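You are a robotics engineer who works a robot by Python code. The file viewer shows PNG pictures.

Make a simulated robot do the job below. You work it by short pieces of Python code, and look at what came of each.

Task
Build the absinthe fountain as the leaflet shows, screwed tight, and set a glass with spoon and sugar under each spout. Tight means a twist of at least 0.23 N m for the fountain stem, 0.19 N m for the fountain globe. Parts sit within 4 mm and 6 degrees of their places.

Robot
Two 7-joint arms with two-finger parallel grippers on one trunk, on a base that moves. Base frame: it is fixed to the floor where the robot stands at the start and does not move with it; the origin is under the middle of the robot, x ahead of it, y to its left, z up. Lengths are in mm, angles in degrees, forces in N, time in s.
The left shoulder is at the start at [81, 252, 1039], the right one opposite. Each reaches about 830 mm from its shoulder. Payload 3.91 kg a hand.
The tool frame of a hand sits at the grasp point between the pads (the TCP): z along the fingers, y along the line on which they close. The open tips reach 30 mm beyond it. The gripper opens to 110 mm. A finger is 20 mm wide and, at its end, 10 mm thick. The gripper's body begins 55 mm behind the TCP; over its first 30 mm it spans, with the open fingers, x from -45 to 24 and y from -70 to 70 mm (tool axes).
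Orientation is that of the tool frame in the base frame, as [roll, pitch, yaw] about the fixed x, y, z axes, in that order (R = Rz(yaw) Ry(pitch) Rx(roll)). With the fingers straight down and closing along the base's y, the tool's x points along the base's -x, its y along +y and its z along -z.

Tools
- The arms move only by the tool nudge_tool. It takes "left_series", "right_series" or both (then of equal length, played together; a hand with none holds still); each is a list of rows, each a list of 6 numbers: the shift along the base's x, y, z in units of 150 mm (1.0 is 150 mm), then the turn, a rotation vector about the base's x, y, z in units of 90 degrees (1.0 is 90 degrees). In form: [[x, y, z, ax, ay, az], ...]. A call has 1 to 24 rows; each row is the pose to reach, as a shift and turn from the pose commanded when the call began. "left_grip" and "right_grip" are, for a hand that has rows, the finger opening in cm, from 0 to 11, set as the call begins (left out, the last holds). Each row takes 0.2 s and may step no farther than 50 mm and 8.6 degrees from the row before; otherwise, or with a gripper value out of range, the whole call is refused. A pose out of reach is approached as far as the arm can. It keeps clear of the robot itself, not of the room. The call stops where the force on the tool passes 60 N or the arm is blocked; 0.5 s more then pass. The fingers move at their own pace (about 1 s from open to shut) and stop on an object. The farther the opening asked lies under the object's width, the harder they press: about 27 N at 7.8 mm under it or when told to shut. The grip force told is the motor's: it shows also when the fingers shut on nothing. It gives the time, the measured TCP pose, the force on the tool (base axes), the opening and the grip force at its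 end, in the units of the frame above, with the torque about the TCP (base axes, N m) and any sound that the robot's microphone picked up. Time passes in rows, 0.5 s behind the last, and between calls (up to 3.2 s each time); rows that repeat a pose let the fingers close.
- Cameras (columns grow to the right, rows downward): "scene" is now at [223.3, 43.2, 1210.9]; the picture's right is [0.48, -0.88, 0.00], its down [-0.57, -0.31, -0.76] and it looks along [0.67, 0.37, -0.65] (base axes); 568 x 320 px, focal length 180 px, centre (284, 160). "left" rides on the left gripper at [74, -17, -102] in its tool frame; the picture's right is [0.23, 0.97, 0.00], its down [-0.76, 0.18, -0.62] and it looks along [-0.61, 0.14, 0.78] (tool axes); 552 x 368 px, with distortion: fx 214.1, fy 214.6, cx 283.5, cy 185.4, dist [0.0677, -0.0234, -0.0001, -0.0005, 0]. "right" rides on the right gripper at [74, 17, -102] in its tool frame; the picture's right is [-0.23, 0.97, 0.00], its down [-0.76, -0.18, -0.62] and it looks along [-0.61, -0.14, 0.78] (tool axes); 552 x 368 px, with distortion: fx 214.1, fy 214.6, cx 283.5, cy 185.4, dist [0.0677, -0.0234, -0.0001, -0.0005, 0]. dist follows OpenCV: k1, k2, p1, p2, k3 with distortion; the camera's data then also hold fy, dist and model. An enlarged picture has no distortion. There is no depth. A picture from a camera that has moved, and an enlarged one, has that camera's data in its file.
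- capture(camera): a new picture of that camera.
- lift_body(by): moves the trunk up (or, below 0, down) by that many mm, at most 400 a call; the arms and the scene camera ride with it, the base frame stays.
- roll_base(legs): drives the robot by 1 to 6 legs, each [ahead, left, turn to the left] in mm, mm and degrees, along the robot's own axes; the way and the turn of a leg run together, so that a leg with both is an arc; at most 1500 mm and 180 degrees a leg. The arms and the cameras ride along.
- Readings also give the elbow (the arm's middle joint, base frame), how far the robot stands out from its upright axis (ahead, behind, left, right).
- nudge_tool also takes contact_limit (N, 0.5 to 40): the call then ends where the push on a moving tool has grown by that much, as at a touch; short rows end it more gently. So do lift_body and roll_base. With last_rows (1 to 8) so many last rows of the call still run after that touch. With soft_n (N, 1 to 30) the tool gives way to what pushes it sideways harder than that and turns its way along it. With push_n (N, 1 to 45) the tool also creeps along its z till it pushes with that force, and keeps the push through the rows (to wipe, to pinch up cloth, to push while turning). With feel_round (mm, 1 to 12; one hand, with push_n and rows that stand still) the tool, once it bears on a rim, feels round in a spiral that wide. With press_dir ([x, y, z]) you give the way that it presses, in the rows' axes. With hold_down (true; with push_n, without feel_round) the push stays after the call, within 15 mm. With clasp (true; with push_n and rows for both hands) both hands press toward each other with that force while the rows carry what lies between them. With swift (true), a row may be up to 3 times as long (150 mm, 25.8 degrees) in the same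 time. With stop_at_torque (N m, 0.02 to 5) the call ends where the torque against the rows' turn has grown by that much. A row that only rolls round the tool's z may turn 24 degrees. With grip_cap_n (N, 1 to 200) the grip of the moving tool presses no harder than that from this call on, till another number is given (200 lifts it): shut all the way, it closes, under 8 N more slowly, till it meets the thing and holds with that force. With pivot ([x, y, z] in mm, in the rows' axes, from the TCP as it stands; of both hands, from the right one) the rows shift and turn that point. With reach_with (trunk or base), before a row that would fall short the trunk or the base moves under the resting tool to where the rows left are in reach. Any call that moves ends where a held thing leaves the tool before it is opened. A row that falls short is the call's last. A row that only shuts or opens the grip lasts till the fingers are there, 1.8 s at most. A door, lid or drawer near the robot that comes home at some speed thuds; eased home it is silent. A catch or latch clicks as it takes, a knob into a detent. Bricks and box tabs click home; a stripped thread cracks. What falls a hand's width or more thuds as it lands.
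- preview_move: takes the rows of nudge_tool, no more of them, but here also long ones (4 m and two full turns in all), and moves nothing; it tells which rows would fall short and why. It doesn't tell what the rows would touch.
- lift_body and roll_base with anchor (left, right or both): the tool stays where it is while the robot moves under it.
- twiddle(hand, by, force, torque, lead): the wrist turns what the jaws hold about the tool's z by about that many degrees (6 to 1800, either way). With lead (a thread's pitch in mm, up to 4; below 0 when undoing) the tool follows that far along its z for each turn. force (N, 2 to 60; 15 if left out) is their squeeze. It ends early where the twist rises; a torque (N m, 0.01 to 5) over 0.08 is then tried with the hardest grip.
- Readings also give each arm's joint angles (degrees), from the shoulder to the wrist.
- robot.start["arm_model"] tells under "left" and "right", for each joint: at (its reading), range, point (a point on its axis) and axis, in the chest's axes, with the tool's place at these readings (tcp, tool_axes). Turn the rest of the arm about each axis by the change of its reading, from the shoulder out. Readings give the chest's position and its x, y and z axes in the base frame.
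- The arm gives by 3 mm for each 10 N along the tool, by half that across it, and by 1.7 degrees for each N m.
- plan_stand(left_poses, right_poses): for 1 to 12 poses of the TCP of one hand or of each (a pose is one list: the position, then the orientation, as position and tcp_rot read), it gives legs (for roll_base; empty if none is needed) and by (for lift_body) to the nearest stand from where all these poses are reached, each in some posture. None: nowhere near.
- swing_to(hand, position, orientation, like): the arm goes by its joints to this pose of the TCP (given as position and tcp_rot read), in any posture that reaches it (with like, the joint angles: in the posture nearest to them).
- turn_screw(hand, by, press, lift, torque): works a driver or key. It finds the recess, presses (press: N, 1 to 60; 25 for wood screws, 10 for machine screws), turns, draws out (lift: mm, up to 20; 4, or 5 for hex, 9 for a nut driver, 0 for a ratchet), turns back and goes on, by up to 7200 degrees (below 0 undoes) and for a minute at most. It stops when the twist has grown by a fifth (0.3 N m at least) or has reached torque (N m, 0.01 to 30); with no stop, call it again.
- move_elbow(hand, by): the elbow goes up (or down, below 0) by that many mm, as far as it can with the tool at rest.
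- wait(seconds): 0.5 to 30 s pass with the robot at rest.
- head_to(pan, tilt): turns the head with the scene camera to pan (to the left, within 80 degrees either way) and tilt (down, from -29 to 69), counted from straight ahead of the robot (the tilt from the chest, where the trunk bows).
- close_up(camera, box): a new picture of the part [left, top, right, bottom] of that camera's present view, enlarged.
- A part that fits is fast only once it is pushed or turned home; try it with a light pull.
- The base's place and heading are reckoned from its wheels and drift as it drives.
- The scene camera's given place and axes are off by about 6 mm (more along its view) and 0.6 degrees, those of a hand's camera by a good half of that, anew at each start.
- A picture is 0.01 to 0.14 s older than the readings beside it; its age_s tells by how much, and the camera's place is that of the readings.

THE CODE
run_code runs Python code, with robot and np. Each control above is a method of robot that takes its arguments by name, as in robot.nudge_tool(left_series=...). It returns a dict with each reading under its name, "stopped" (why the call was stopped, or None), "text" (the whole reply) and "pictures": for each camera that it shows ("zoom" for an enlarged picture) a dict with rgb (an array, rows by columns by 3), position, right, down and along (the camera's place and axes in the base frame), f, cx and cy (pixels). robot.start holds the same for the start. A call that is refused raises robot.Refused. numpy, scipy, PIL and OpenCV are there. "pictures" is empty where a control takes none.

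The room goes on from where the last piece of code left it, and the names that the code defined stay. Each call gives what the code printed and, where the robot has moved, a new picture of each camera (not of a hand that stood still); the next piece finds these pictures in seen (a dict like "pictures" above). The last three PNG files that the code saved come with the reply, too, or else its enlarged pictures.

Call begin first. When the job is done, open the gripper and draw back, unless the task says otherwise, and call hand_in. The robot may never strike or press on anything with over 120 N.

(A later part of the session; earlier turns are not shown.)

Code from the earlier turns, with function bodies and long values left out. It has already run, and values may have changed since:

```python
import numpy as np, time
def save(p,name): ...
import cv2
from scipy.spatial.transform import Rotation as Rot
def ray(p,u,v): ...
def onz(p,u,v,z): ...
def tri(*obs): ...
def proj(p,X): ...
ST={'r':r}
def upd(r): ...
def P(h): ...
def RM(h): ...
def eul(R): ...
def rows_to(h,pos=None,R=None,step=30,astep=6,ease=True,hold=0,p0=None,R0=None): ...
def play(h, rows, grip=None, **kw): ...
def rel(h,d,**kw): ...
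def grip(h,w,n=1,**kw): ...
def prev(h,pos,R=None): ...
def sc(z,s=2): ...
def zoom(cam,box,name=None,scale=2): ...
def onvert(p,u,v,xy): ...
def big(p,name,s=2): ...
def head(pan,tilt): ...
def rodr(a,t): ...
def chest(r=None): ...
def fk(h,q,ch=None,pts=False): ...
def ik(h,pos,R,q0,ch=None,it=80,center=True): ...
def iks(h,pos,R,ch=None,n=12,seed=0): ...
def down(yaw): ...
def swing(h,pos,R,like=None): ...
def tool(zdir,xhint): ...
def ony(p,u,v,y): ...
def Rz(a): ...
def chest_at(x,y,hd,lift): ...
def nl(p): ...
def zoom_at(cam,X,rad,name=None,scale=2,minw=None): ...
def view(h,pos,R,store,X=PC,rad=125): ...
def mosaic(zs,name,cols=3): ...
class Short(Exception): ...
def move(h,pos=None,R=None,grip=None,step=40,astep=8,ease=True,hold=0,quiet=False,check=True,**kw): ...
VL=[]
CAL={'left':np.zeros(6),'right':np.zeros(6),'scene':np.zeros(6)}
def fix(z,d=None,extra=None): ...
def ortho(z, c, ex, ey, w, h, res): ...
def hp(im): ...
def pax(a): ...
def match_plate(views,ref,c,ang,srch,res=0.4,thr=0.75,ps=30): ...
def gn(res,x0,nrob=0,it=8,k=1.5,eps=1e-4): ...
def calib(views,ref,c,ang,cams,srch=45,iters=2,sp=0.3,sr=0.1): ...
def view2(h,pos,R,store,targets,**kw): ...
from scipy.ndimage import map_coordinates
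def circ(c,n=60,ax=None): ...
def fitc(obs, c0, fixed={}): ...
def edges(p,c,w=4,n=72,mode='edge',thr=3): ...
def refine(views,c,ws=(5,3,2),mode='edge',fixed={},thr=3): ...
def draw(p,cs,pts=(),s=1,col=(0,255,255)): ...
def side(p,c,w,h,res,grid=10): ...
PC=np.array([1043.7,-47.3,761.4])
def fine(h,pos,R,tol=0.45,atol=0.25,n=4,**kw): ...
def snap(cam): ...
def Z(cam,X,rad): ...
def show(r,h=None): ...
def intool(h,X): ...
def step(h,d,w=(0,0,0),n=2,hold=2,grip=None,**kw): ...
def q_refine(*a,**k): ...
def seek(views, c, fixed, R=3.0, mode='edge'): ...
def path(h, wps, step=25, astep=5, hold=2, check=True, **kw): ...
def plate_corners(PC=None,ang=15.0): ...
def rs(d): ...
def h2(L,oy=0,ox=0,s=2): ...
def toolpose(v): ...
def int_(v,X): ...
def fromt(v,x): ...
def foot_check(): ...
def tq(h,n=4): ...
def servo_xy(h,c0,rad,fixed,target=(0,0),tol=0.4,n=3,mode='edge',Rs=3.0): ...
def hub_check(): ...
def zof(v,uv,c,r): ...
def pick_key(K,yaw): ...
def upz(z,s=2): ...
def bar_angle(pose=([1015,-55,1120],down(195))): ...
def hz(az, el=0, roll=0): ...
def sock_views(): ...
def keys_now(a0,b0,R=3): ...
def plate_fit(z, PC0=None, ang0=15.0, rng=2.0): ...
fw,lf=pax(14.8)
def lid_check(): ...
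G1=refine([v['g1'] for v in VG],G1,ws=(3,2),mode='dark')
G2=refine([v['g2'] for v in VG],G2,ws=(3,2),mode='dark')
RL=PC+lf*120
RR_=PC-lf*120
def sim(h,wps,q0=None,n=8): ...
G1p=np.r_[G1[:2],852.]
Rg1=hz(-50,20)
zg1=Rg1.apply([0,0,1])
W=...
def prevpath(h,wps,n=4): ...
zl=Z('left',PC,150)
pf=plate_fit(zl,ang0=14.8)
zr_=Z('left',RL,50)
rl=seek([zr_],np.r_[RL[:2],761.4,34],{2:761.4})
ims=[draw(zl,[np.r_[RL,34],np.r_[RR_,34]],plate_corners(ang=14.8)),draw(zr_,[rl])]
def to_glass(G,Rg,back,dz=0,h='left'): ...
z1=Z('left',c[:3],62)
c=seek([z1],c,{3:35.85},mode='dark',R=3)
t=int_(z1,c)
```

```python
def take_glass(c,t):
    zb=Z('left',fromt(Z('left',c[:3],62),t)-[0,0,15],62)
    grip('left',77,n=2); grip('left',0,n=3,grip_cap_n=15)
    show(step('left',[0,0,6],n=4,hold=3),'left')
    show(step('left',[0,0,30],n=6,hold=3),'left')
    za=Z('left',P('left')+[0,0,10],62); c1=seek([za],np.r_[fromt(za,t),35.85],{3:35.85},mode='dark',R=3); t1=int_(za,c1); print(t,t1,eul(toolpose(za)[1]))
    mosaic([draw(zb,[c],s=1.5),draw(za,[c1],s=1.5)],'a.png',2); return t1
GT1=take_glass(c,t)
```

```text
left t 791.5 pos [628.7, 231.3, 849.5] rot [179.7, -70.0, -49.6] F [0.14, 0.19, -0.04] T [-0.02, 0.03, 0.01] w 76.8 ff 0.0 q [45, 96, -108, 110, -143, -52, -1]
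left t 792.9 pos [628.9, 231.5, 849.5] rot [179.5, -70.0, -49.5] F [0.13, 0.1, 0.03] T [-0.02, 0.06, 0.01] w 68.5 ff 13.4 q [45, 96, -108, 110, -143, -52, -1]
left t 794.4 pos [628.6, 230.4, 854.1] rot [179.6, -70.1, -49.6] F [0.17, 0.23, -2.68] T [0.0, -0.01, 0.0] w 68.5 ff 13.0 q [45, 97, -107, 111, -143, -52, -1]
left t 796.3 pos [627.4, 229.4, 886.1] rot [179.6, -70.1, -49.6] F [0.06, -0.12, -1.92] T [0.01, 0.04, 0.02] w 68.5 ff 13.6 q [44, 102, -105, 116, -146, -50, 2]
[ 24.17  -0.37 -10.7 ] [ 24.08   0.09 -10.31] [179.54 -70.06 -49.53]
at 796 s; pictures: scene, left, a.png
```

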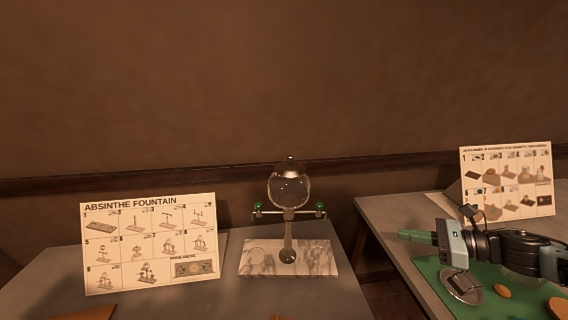

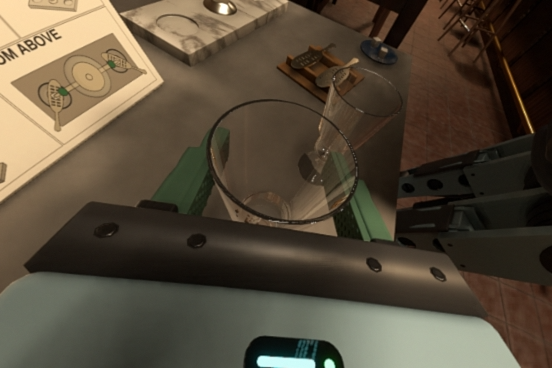

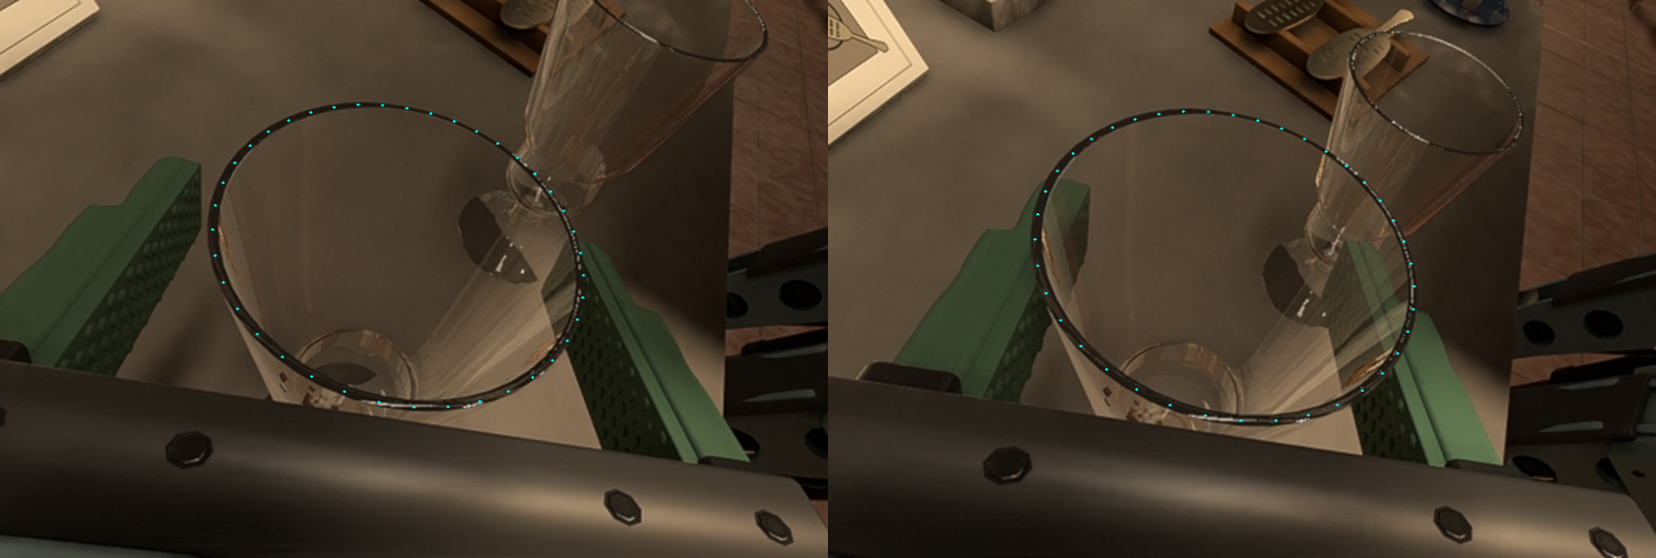

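```python
Rp=hz(0,20)
W=[([660,235,900],hz(-49,20)),([745,205,900],hz(-40,20)),([850,90,900],hz(-18,20)),([925,55,888],Rp)]
sim('left',W); print(prevpath('left',W))
path('left',W,step=18,astep=4,hold=3); print(ST['r']['left_elbow'])
za=Z('left',P('left')+[0,0,10],62); c1=seek([za],np.r_[fromt(za,GT1),35.85],{3:35.85},mode='dark',R=3); print(int_(za,c1))
zr_=Z('left',RL,50); rl=seek([zr_],np.r_[RL[:2],761.4,34],{2:761.4,3:34}); print('recess',rl,RL)
head(14,40); zs=Z('scene',[980,60,830],110)
mosaic([draw(za,[c1]),draw(zr_,[rl]),zs],'a.png',3)
```

```text
[660. 235. 900.] [  -9.  106.  -57.  117. -130.  -57.   -6.] err 0.0 margin 22 elbow [ 513.  411. 1269.]
[745. 205. 900.] [ -12.  101.  -39.  121. -115.  -41.  -10.] err 0.0 margin 23 elbow [ 509.  414. 1241.]
[850.  90. 900.] [ 20.  66. -50. 131. -34. -37. -95.] err 0.0 margin 13 elbow [ 498.  376. 1058.]
[925.  55. 888.] [  37.   46.  -61.  120.  -29.  -61. -100.] err 0.0 margin 14 elbow [574. 309. 986.]
every row is in reach
left t 802.4 pos [925.3, 57.4, 888.6] rot [-179.2, -69.6, -0.9] F [0.02, 0.12, -2.61] T [-0.04, -0.03, 0.03] w 68.5 ff 13.2 q [65, 51, -94, 121, -26, -70, -80]
[643.6, 332.0, 1056.3]
[23.82 -0.05 -9.62]
recess [1011.7    68.48  761.4    34.  ] [1013.05   68.72  761.4 ]
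at 804 s; pictures: scene, left, a.png
```

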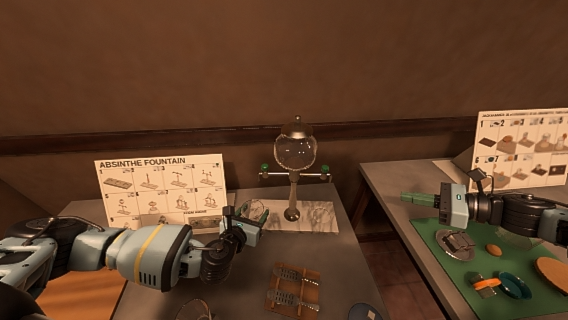

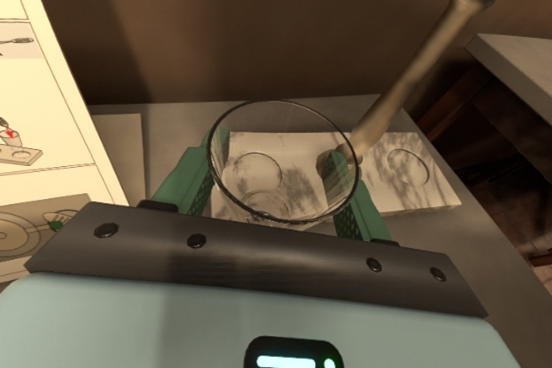

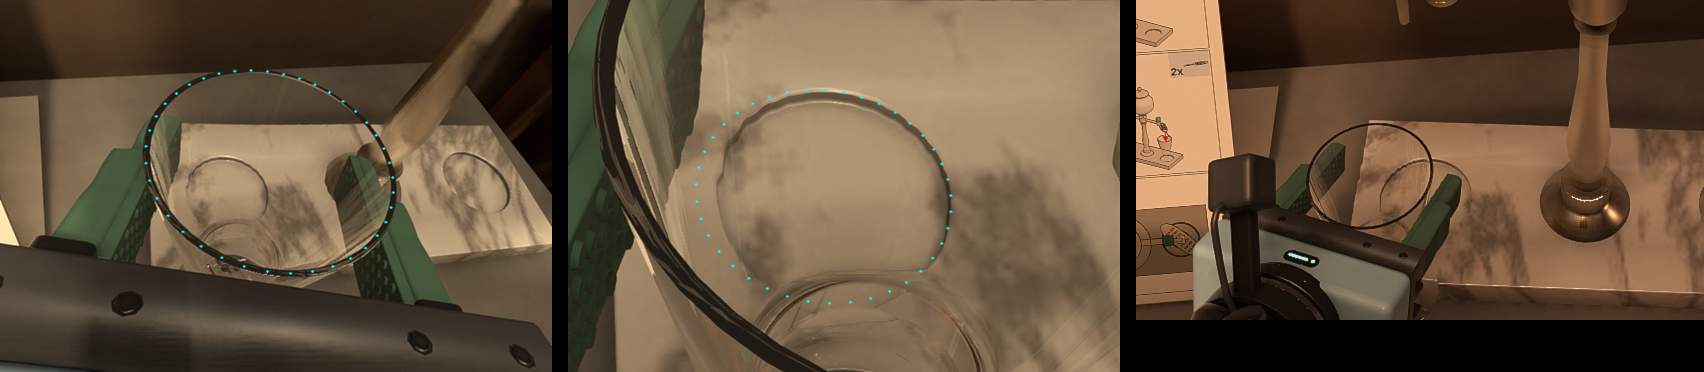

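```python
Rpick=Rot.from_euler('xyz',[179.54,-70.06,-49.53],degrees=True)
FT1=GT1+Rpick.inv().apply([0,0,-134.5]); print(FT1)
path('right',[([990,-300,980],hz(65,20)),([955,-190,890],hz(58,20))],step=20,hold=3); print(ST['r']['right_elbow'])
tg=np.array([1012.5,68.9,769])-Rp.apply(FT1); print(tg)
path('left',[(tg+[-20,0,6],Rp),(tg,Rp)],step=12,hold=3)
def glass_check(FT,GT,rc):
    za=Z('left',P('left')+[0,0,10],62); c1=seek([za],np.r_[fromt(za,GT),35.85],{3:35.85},mode='dark',R=3); f=fromt(za,FT); print('rim',c1,int_(za,c1),'foot',f,eul(toolpose(za)[1]))
    zr=Z('right',np.r_[rc[:2],775],42); zs=Z('scene',np.r_[rc[:2],790],30)
    mosaic([draw(zr,[],s=2),draw(za,[c1]),zs['rgb']][:1],'a.png',1); mosaic([draw(za,[c1]),zs],'b.png',2); return zr,zs,za
zr,zs,za=glass_check(FT1,GT1,RL)
```

```text
[-102.36   -0.28   35.55]
right t 807.5 pos [953.9, -188.2, 890.9] rot [179.8, -70.1, 58.3] F [0.07, 0.1, -0.2] T [-0.03, -0.03, -0.01] w 0.0 ff 20.1 q [65, 42, -83, 105, 3, -12, -126]
[726.6, -607.3, 1035.6]
[1014.1    68.62  877.35]
left t 810.4 pos [1016.0, 66.7, 878.6] rot [179.6, -70.2, 0.6] F [0.31, -0.02, -2.52] T [0.01, 0.02, 0.01] w 68.5 ff 13.3 q [71, 45, -92, 104, -22, -58, -79]
rim [1013.7    67.48  903.66   35.85] [24.12  0.11 -9.46] foot [1013.2    67.77  769.41] [179.88 -70.2    0.35]
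at 810 s; pictures: scene, right, left, a.png, b.png
```

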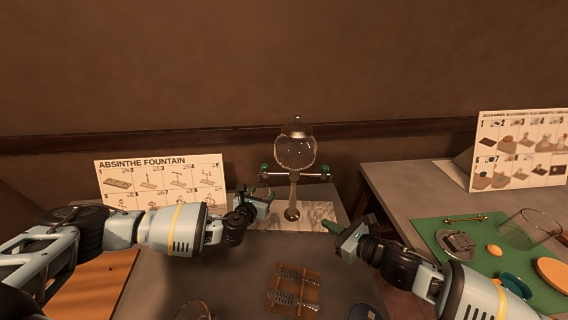

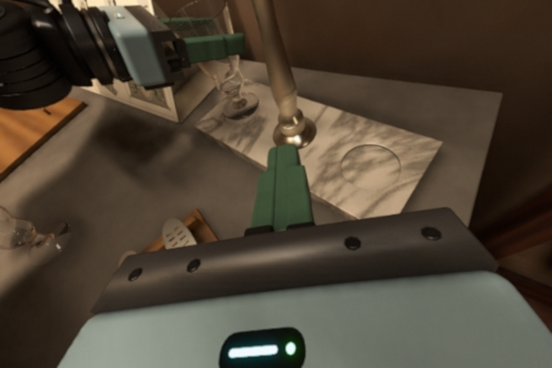

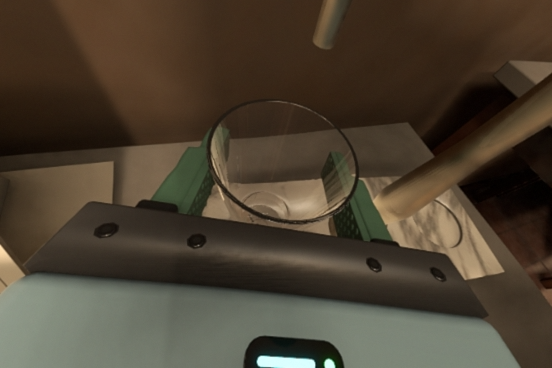

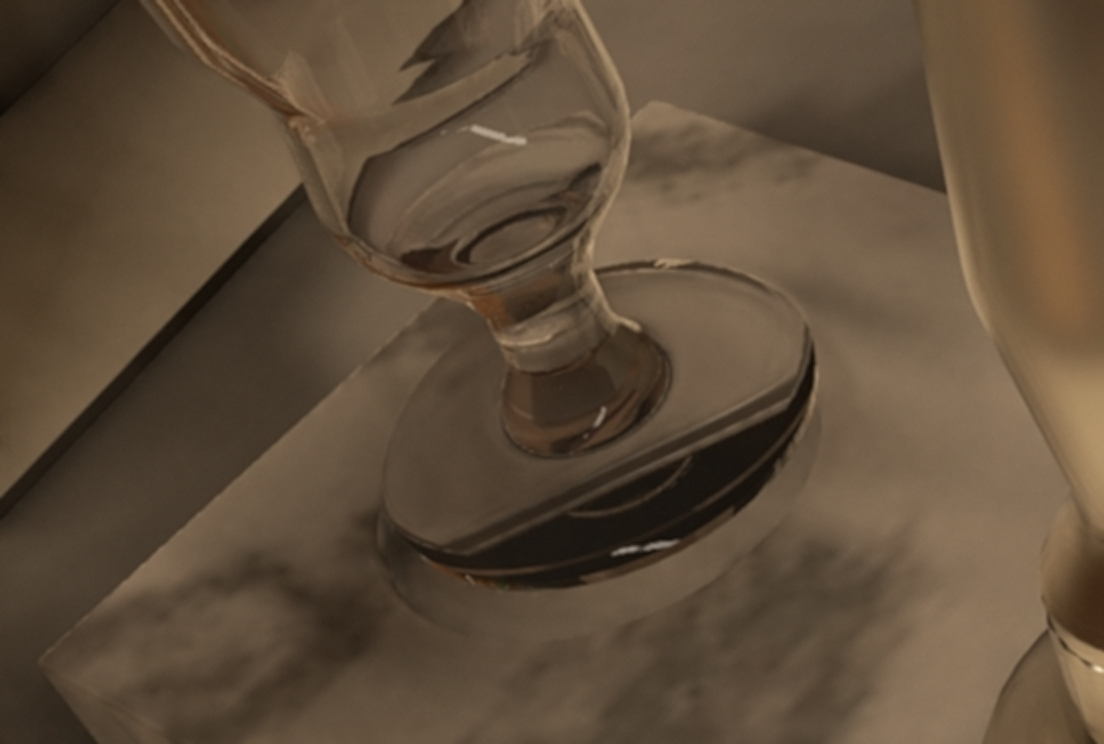

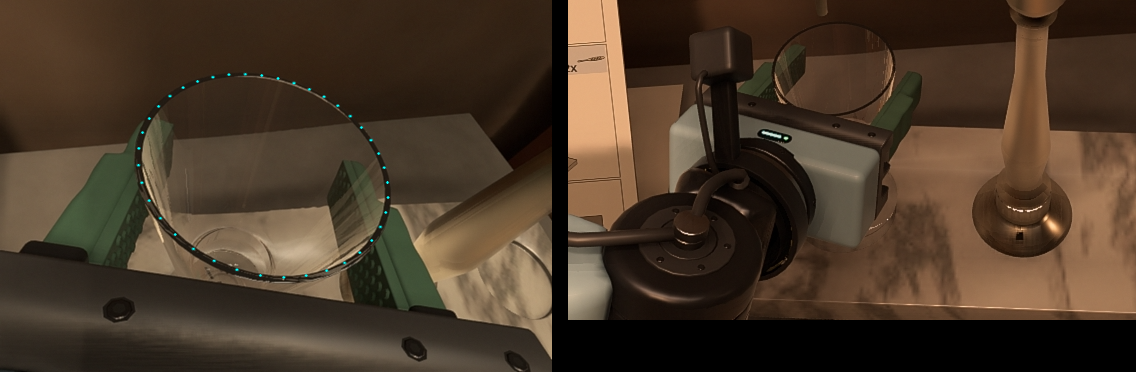

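```python
zw=Z('right',PC,170); zw2=Z('right',RR_,75)
VR=[zw,zw2,zr]
# corners picked in the zoomed view (front-left, back-left) + outline fit
def edge_obs(z,w,PC0,ang):
    im=cv2.GaussianBlur(z['rgb'].astype(np.float32),(0,0),0.8).sum(2); f,l=pax(ang); obs=[]
    for n_,t_,d_,hl in ((f,l,70,170),(-f,l,70,170),(l,f,175,65),(-l,f,175,65)):
        for s_ in np.linspace(-hl,hl,int(hl/3)):
            X=PC0+n_*d_+t_*s_; q=proj(z,X)[0]; m=proj(z,X+n_)[0]-q; tt=proj(z,X+t_)[0]-q; nn=np.array([tt[1],-tt[0]]); nn/=np.linalg.norm(nn); nn*=np.sign(nn@m)
            if not(w+3<q[0]<im.shape[1]-w-3 and w+3<q[1]<im.shape[0]-w-3): continue
            ss=np.arange(-w-1,w+1.01,.25); pts=q+ss[:,None]*nn; pr=map_coordinates(im,[pts[:,1],pts[:,0]],order=1); g=pr[:-8]-pr[8:]; i=g.argmax()
            if g[i]>25 and 0<i<len(g)-1: obs.append((X,nn,q+ss[4:-4][i]*nn))
    return obs
mosaic([draw(zw,[np.r_[RL,34],np.r_[RR_,34],np.r_[PC[:2],762,33.9]],plate_corners(ang=14.8),s=2)],'a.png',1)
print(proj(zr,plate_corners(ang=14.8))*2)
```

```text
[[ 646.07   75.47]
 [3015.09  838.59]
 [2357.77 1953.54]
 [  16.02  638.74]]
at 810 s; pictures: a.png
```

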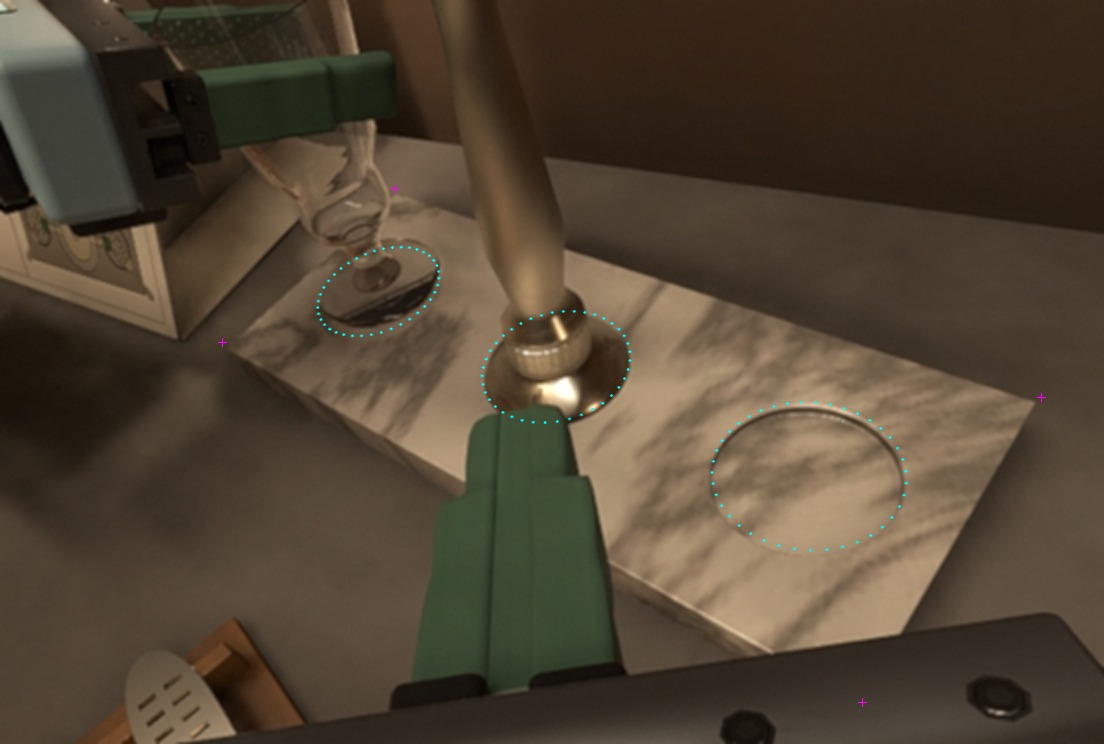

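```python
REF=VL[0]
pf0=plate_fit(fix(REF),ang0=14.8); print('ref plate',pf0)
def plate_pts(views,srch=25,thr=0.75):
    obs,pts=match_plate(views,REF,np.array([pf0[0][0],pf0[0][1],761.4]),14.8,srch,thr=thr)
    # express reference points on the nominal plate
    pts=Rz(14.8-pf0[0][2]).apply(pts-[pf0[0][0],pf0[0][1],761.4])+PC
    return obs,pts
def pnp(views,cam,prior=None,sig=(4,4,4,.4,.4,.4),srch=25):
    obs,pts=plate_pts(views,srch); d0=CAL[cam] if prior is None else prior
    def rs(d): return np.r_[np.concatenate([((proj(fix(v,d),pts[obs[obs[:,0]==k][:,1].astype(int)])-obs[obs[:,0]==k][:,2:])/0.7).ravel() for k,v in enumerate(views) if (obs[:,0]==k).any()]),(d-d0)/np.array(sig)]
    x,sd=gn(rs,d0,2*len(obs)); print(len(obs),x,sd,np.median(np.abs(rs(x)))); return x
dR=pnp([zw,zw2,Z('right',PC+lf*60-fw*20,70)],'right')
CAL['right']=dR
zr=fix(zr)
ft,e=fitc([(zr,h2([(384,500),(430,562),(545,590),(680,550),(780,460),(816,370)]))],[1013,68,769,32.5],{3:32.5}); print(ft,e)
ft2,e=fitc([(zr,h2([(384,500),(430,562),(545,590),(680,550),(780,460),(816,370)]))],[1013,68,769,32.5],{2:769.4}); print(ft2,e)
mosaic([draw(zr,[np.r_[RL,34],ft2],plate_corners(ang=14.8),s=2)],'a.png',1)
```

```text
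ref plate (array([1044.01,  -48.12,   14.91]), 133, np.float64(0.22209929408558082))
138 [-0.91 -3.1  -5.21 -0.29 -0.02  0.33] [0.38 0.59 0.26 0.11 0.06 0.05] 0.35323295533006316
[1014.74   62.43  771.39   32.5 ] 0.21602027816009167
[1015.46   65.21  769.4    32.77] 0.21507506369676527
at 810 s; pictures: a.png
```

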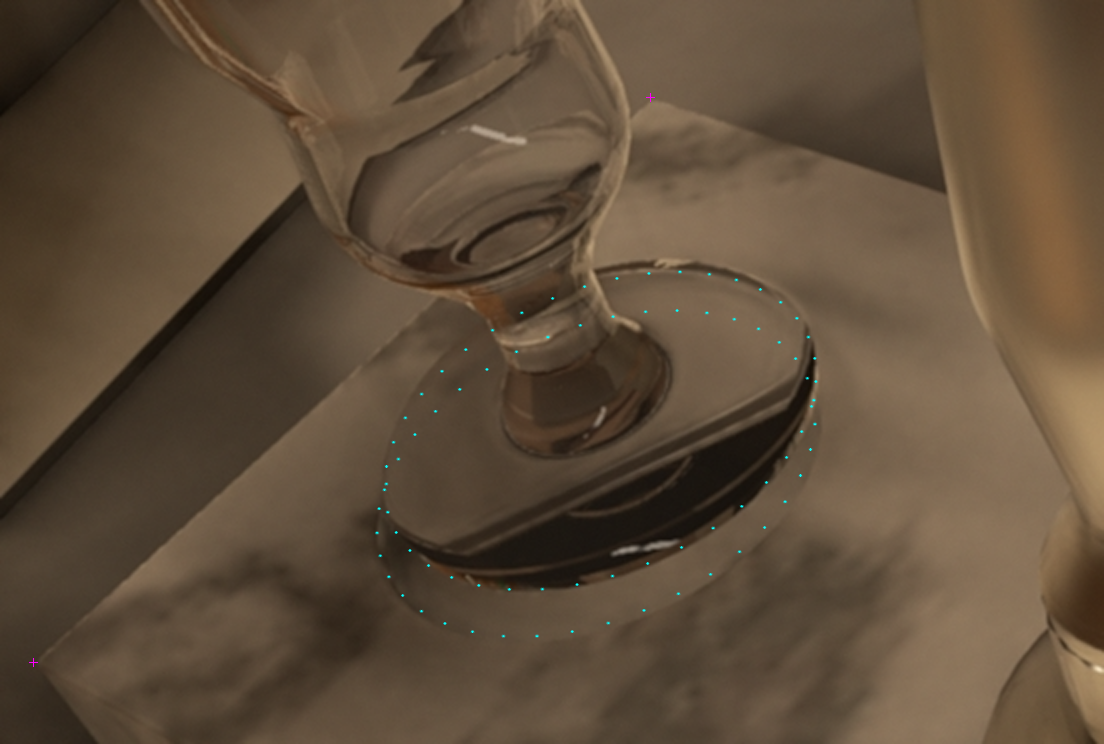

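```python
show(step('left',[-2.6,0.9,-4.5],n=3,hold=3),'left')
za=Z('left',P('left')+[0,0,10],62); print('foot by left',fromt(za,FT1))
zr=Z('right',np.r_[RL[:2],768],30)
mosaic([draw(zr,[np.r_[RL+[0.4,-0.1,0],34]],[],s=2)],'a.png',1)
```

```text
left t 811.7 pos [1011.5, 68.8, 873.5] rot [179.6, -70.2, 0.5] F [0.05, 0.25, -2.03] T [-0.01, -0.01, 0.02] w 68.5 ff 12.8 q [70, 45, -92, 104, -22, -58, -78]
foot by left [1011.17   68.91  763.25]
at 812 s; pictures: scene, left, a.png
```

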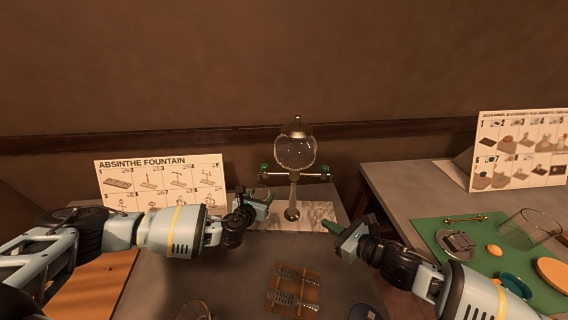

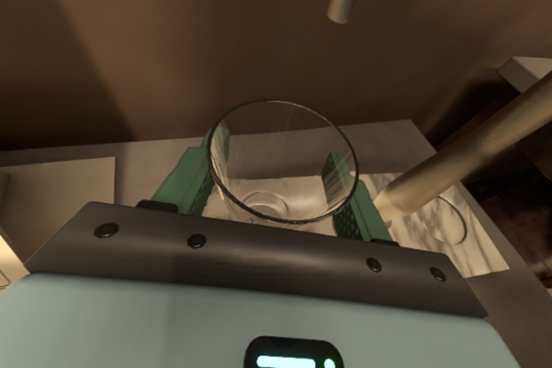

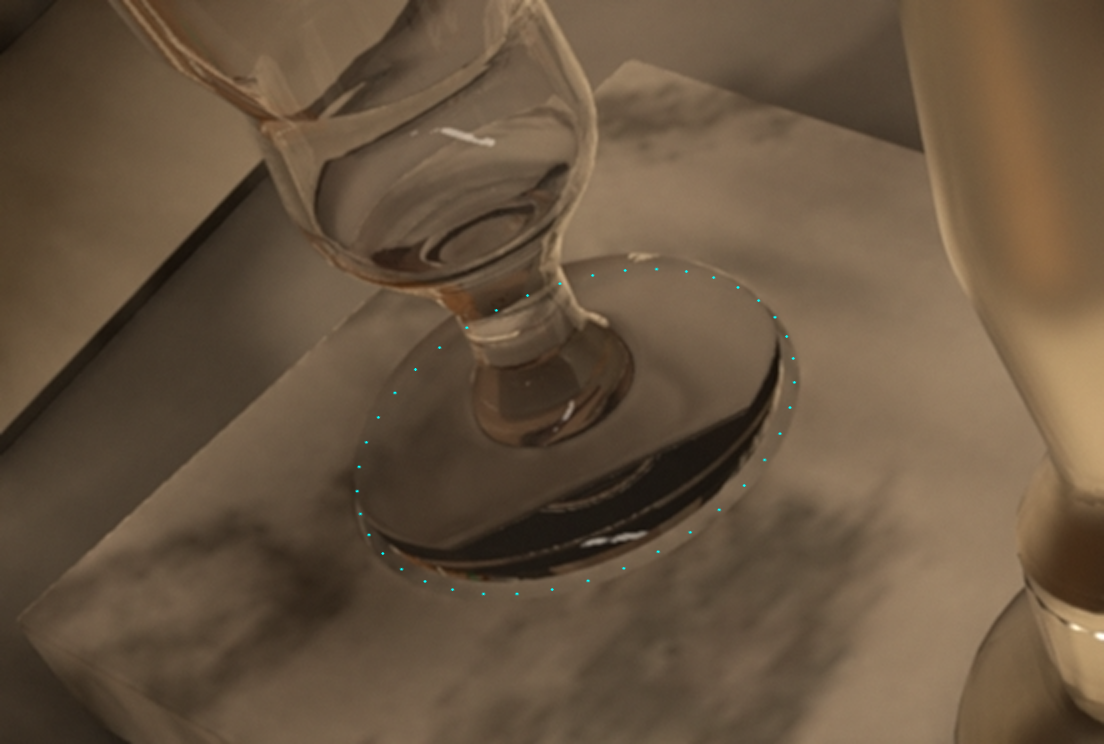

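```python
step('left',[1.0,-0.2,0],n=1,hold=2)
r=step('left',[0,0,-10],n=12,hold=0,contact_limit=3); show(r,'left')
show(upd(robot.wait(seconds=0.6)),'left')
za=Z('left',P('left')+[0,0,10],62); print('foot by left',fromt(za,FT1))
zr=Z('right',np.r_[RL[:2],768],30)
mosaic([draw(zr,[np.r_[RL+[0.4,-0.1,0],34]],[],s=2)],'a.png',1)
```

```text
left t 815.1 pos [1013.8, 66.8, 867.7] rot [179.3, -70.2, 0.9] F [1.0, 0.2, 0.1] T [-0.1, 0.02, 0.05] w 68.5 ff 13.0 q [69, 44, -92, 102, -23, -58, -78]
  STOP: stopped in row 11 (left hand): the force on the tool changed by as much as was asked; the commanded pose now lies on the row's line, as far along as the tool got {'stopped in row 11 (left hand)': "the force on the tool changed by as much as was asked; the commanded pose now lies on the row's line, as far along as the tool got"}
left t 815.7 pos [1013.8, 66.8, 867.7] rot [179.3, -70.1, 0.9] F [0.08, 0.4, 0.01] T [-0.07, -0.01, 0.03] w 68.5 ff 12.8 q [69, 44, -92, 102, -23, -58, -78]
foot by left [1010.25   67.37  757.34]
at 816 s; pictures: scene, left, a.png
```

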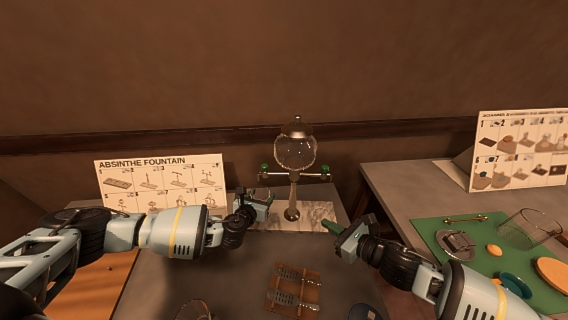

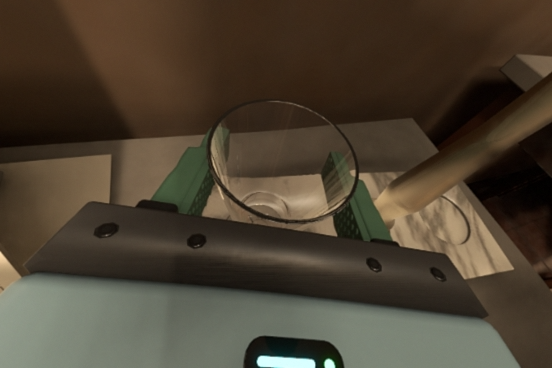

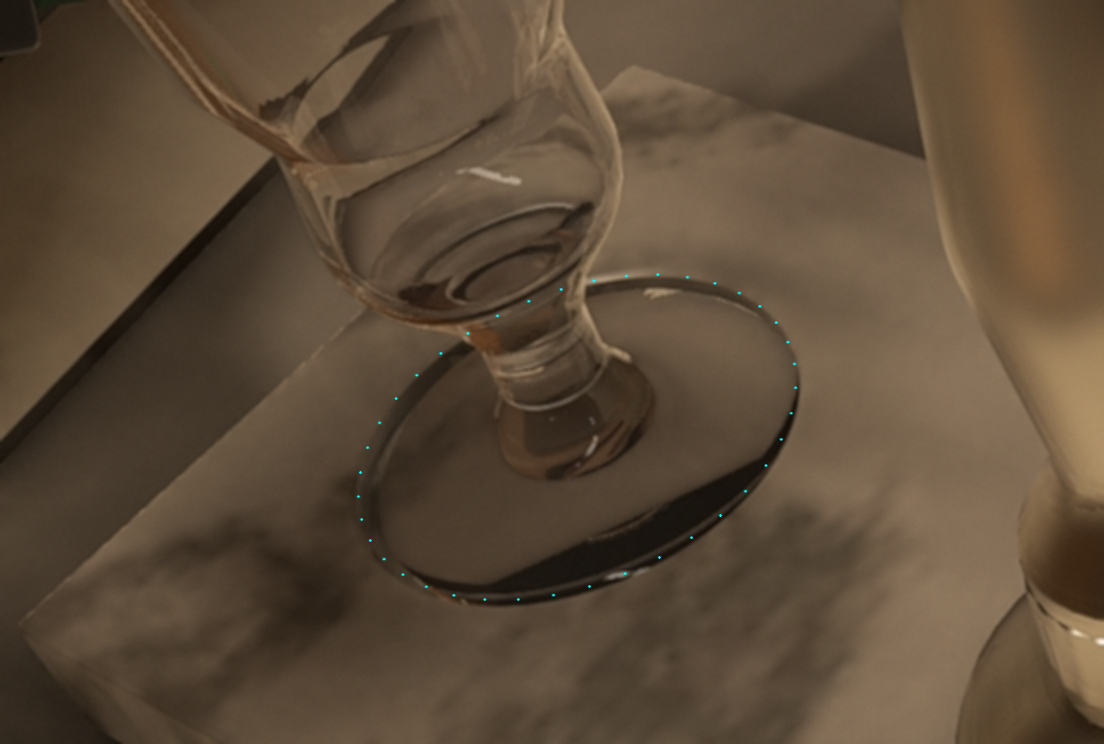

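```python
grip('left',72,n=2); grip('left',96,n=2)
za=Z('left',P('left')+[0,0,10],62); c1=seek([za],np.r_[fromt(za,GT1),35.85],{3:35.85},mode='dark',R=4); print('rim',c1)
show(step('left',-Rp.apply([0,0,95]),n=8,hold=3),'left')
za=Z('left',c1[:3],62); GLr=seek([za],c1,{3:35.85},mode='dark',R=4); print('rim',GLr)
zr=Z('right',np.r_[RL[:2],768],30); zr2=Z('right',c1[:3],45); c2=seek([zr2],c1,{3:35.85,2:891.8},mode='dark',R=5); print('by right',c2)
mosaic([draw(zr,[np.r_[RL+[0.4,-0.1,0],34]],[]),draw(za,[GLr]),draw(zr2,[c2])],'a.png',3)
```

```text
left t 816.6 pos [1013.7, 66.7, 867.5] rot [179.2, -70.1, 0.9] F [0.27, -0.25, -0.08] T [0.01, 0.02, 0.0] w 72.3 ff 0.0 q [69, 44, -92, 102, -23, -58, -78]
left t 817.4 pos [1013.7, 66.7, 867.5] rot [179.2, -70.1, 0.9] F [-0.1, 0.04, -0.19] T [0.01, 0.01, 0.04] w 96.4 ff 0.1 q [69, 44, -92, 102, -23, -58, -78]
rim [1011.22   67.81  891.34   35.85]
left t 819.7 pos [923.9, 69.3, 897.9] rot [179.2, -70.1, 0.9] F [-0.07, 0.17, 0.18] T [0.0, -0.01, 0.03] w 96.4 ff 0.0 q [65, 53, -92, 123, -26, -69, -81]
rim [1011.71   68.76  892.91   35.85]
by right [1014.47   69.07  891.8    35.85]
at 820 s; pictures: scene, left, a.png
```

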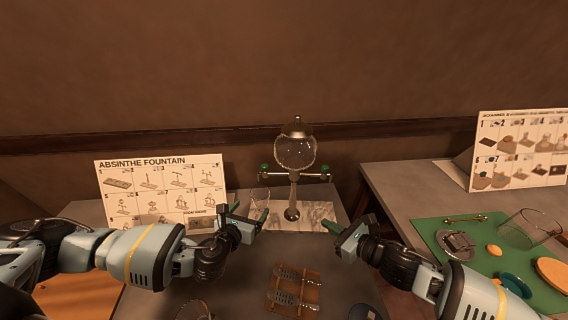

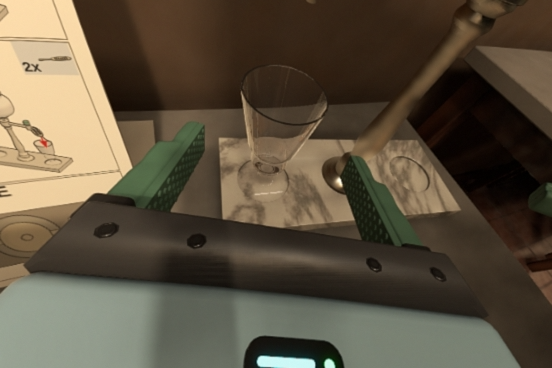

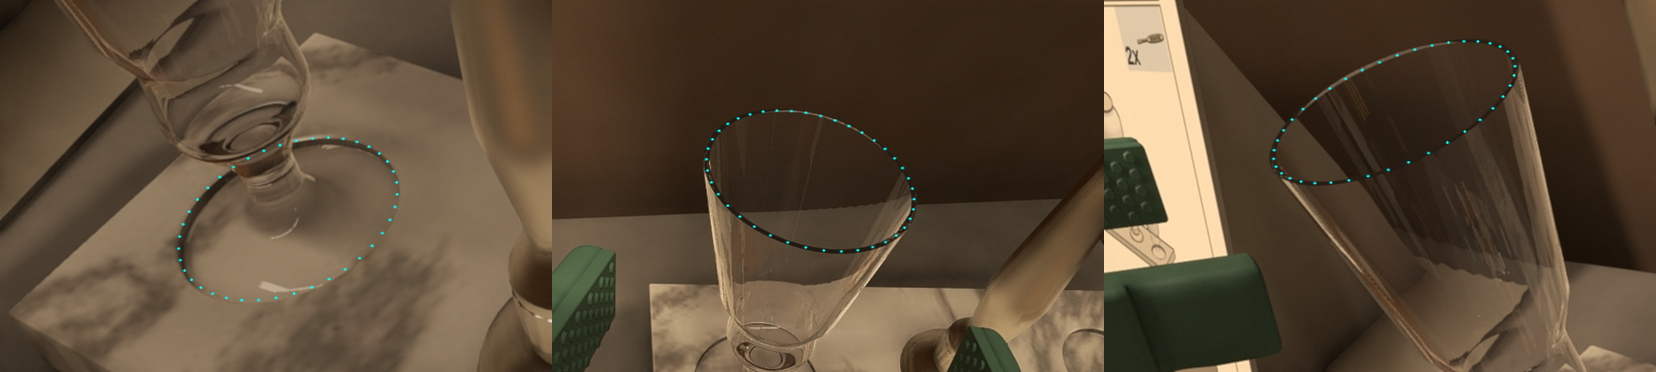

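```python
path('right',[([990,-290,950],hz(65,20)),([1045,-340,925],hz(82,22))],step=20,hold=2); print(ST['r']['right_elbow'])
Rg2=hz(-55,20); G2p=np.r_[G2[:2],852.]; zg2=Rg2.apply([0,0,1])
W=[([860,120,945],hz(-20,20)),([730,200,948],hz(-45,20)),([630,175,945],Rg2),(G2p-zg2*100+[0,0,25],Rg2)]
sim('left',W); print(prevpath('left',W))
path('left',W,step=22,astep=5,hold=3); print(ST['r']['left_elbow'])
z1=Z('left',G2[:3],60); c=seek([z1],G2,{3:35.85},mode='dark',R=4); print(c,int_(z1,c))
mosaic([draw(z1,[c])],'a.png',1)
```

```text
right t 823.0 pos [1045.0, -340.1, 925.2] rot [179.8, -68.2, 81.9] F [-0.1, 0.17, -0.07] T [0.01, -0.02, 0.0] w 0.0 ff 20.2 q [98, 44, -116, 70, 4, 47, -115]
[778.8, -616.2, 1161.1]
[860. 120. 945.] [ 49.  78. -74. 134. -33. -36. -82.] err 0.0 margin 10 elbow [ 525.  407. 1138.]
[730. 200. 948.] [  16.  107.  -63.  128. -126.  -39.    0.] err 0.0 margin 10 elbow [ 483.  410. 1284.]
[630. 175. 945.] [ -14.  115.  -57.  132. -127.  -57.  -18.] err 0.0 margin 12 elbow [ 544.  399. 1308.]
[594.66 156.11 911.2 ] [ -19.  107.  -56.  131. -128.  -54.  -25.] err 0.0 margin 12 elbow [ 525.  412. 1263.]
every row is in reach
left t 828.6 pos [594.4, 155.3, 912.8] rot [-179.2, -70.1, -56.0] F [0.12, 0.17, 0.05] T [-0.01, -0.02, -0.01] w 96.4 ff 0.1 q [46, 106, -110, 131, -148, -42, -7]
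[433.4, 408.4, 1259.5]
[648.81  79.65 876.8   35.85] [ -2.77  -0.91 100.45]
at 829 s; pictures: scene, right, left, a.png
```

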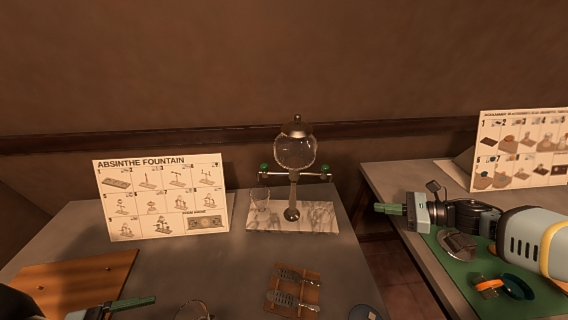

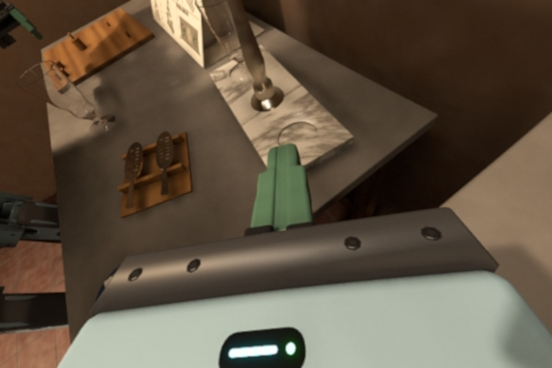

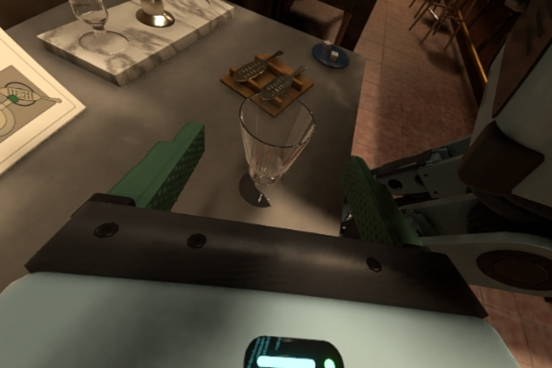

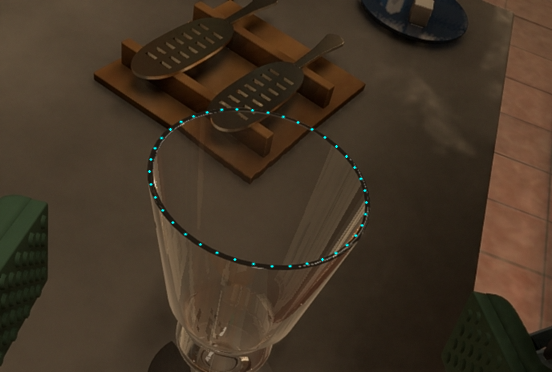

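```python
c,z1=to_glass(c,Rg2,45,5)
c,z1=to_glass(c,Rg2,0)
c,z1=to_glass(c,Rg2,0)
z1=Z('left',c[:3],62); c=seek([z1],c,{3:35.85},mode='dark',R=3); t=int_(z1,c); Rpick=toolpose(z1)[1]; print(c,t,eul(Rpick))
assert abs(t[1])<1.3 and abs(t[0]-24)<3 and abs(t[2]+9)<3
GT2=take_glass(c,t)
```

```text
rim [648.81  79.65 876.82  35.85] in tool [ -2.74  -0.91 100.45] step [ 29.95 -41.53 -41.45] [-0.15  0.31  0.25]
left t 831.1 pos [622.5, 112.4, 870.8] rot [179.3, -70.0, -54.5] F [0.26, -0.28, -0.53] T [0.0, -0.03, -0.03] w 96.4 ff 0.1 q [49, 93, -112, 130, -134, -35, -19]
rim [646.87  79.64 876.5   35.85] in tool [18.95 -0.68 35.55] step [ 23.33 -32.35 -19.29] [ 0.21 -0.13  0.22]
left t 833.0 pos [646.1, 81.2, 851.4] rot [179.4, -70.0, -54.1] F [0.29, -0.08, -0.15] T [0.01, -0.03, 0.02] w 96.4 ff 0.1 q [49, 85, -110, 129, -122, -31, -29]
rim [647.67  79.12 877.17  35.85] in tool [23.43  0.58 -6.68] step [ 0.58 -1.71 -0.69] [ 0.09 -0.12 -0.3 ]
left t 834.1 pos [647.4, 78.9, 851.2] rot [179.3, -70.0, -54.0] F [-0.1, 0.22, 0.14] T [-0.01, 0.0, -0.05] w 96.4 ff 0.0 q [49, 85, -110, 129, -121, -31, -30]
[646.41  81.68 876.76  35.85] [ 24.73   1.49 -10.16] [179.05 -70.02 -53.72]
Traceback (most recent call last):
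  File "code119", line 5, in <module>
    assert abs(t[1])<1.3 and abs(t[0]-24)<3 and abs(t[2]+9)<3
           ^^^^^^^^^^^^^^^^^^^^^^^^^^^^^^^^^^^^^^^^^^^^^^^^^^
AssertionError
at 834 s; pictures: scene, left, 1114_zoom.png, 1117_zoom.png, 1120_zoom.png
```

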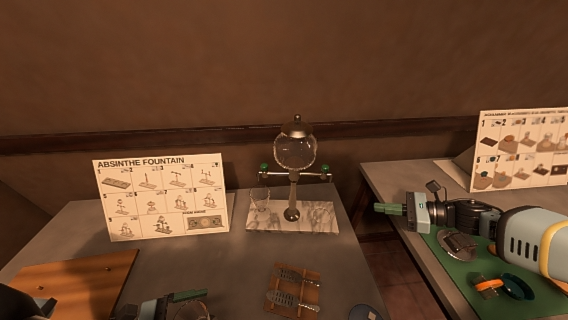

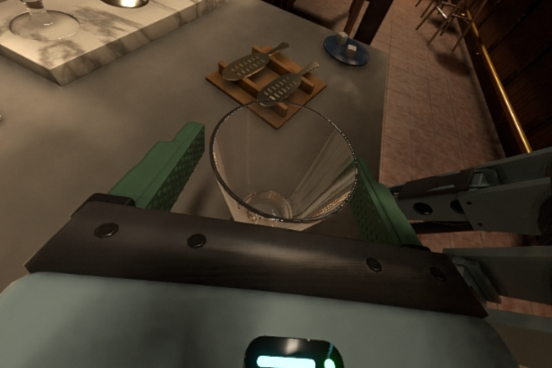

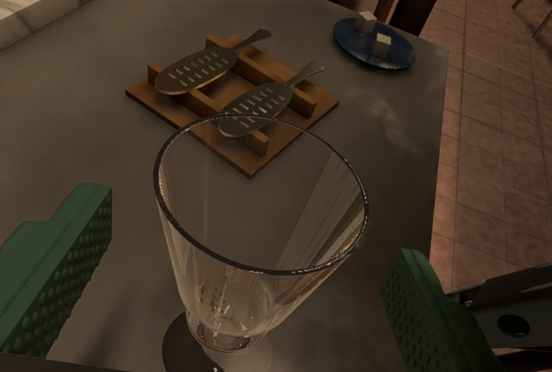

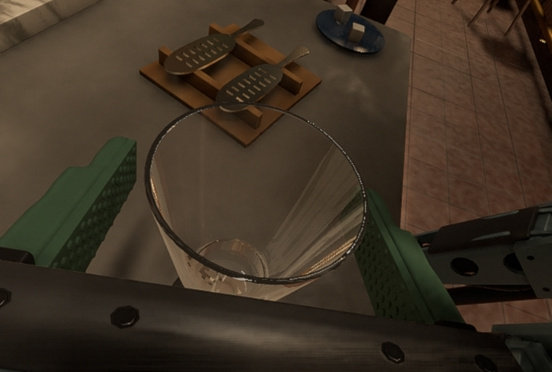

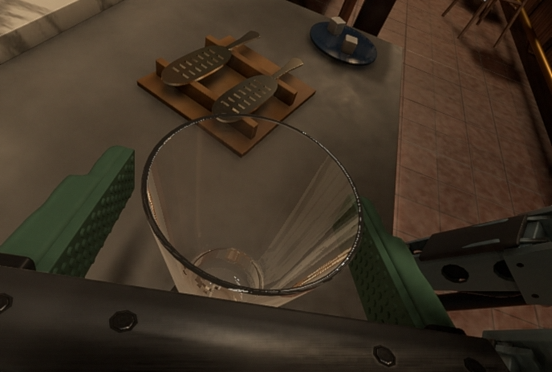

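```python
step('left',RM('left').apply([0,1.3,0]),n=1,hold=3)
z1=Z('left',c[:3],62); c=seek([z1],c,{3:35.85},mode='dark',R=3); t=int_(z1,c); Rpick=toolpose(z1)[1]; print(c,t,eul(Rpick))
assert abs(t[1])<1.3 and abs(t[0]-24)<3 and abs(t[2]+9)<3
GT2=take_glass(c,t)
FT2=GT2+Rpick.inv().apply([0,0,-134.5]); print(FT2)
```

```text
[647.09  81.16 876.21  35.85] [23.59 -0.57 -9.88] [179.48 -69.92 -54.22]
left t 836.2 pos [647.1, 78.8, 851.1] rot [-179.8, -70.2, -55.2] F [0.03, -0.02, 0.09] T [0.01, -0.02, 0.0] w 77.3 ff 0.0 q [49, 85, -110, 129, -121, -31, -30]
left t 837.4 pos [647.3, 78.9, 851.1] rot [179.9, -70.1, -55.0] F [0.32, 0.18, 0.14] T [-0.01, 0.03, -0.04] w 69.2 ff 12.7 q [49, 85, -110, 129, -121, -31, -30]
left t 838.9 pos [648.4, 78.7, 855.6] rot [-179.8, -70.1, -54.9] F [-0.06, 0.03, -2.79] T [-0.01, 0.02, 0.0] w 69.2 ff 13.1 q [49, 86, -110, 130, -121, -31, -30]
left t 840.8 pos [646.1, 79.0, 886.1] rot [-179.8, -70.1, -54.9] F [-0.13, -0.1, -2.25] T [0.0, 0.0, 0.01] w 69.2 ff 13.8 q [50, 90, -108, 135, -122, -28, -29]
[23.59 -0.57 -9.88] [23.75  0.06 -9.9 ] [-179.86  -70.1   -55.15]
[-102.57   -0.36   36.26]
at 841 s; pictures: scene, left, a.png
```

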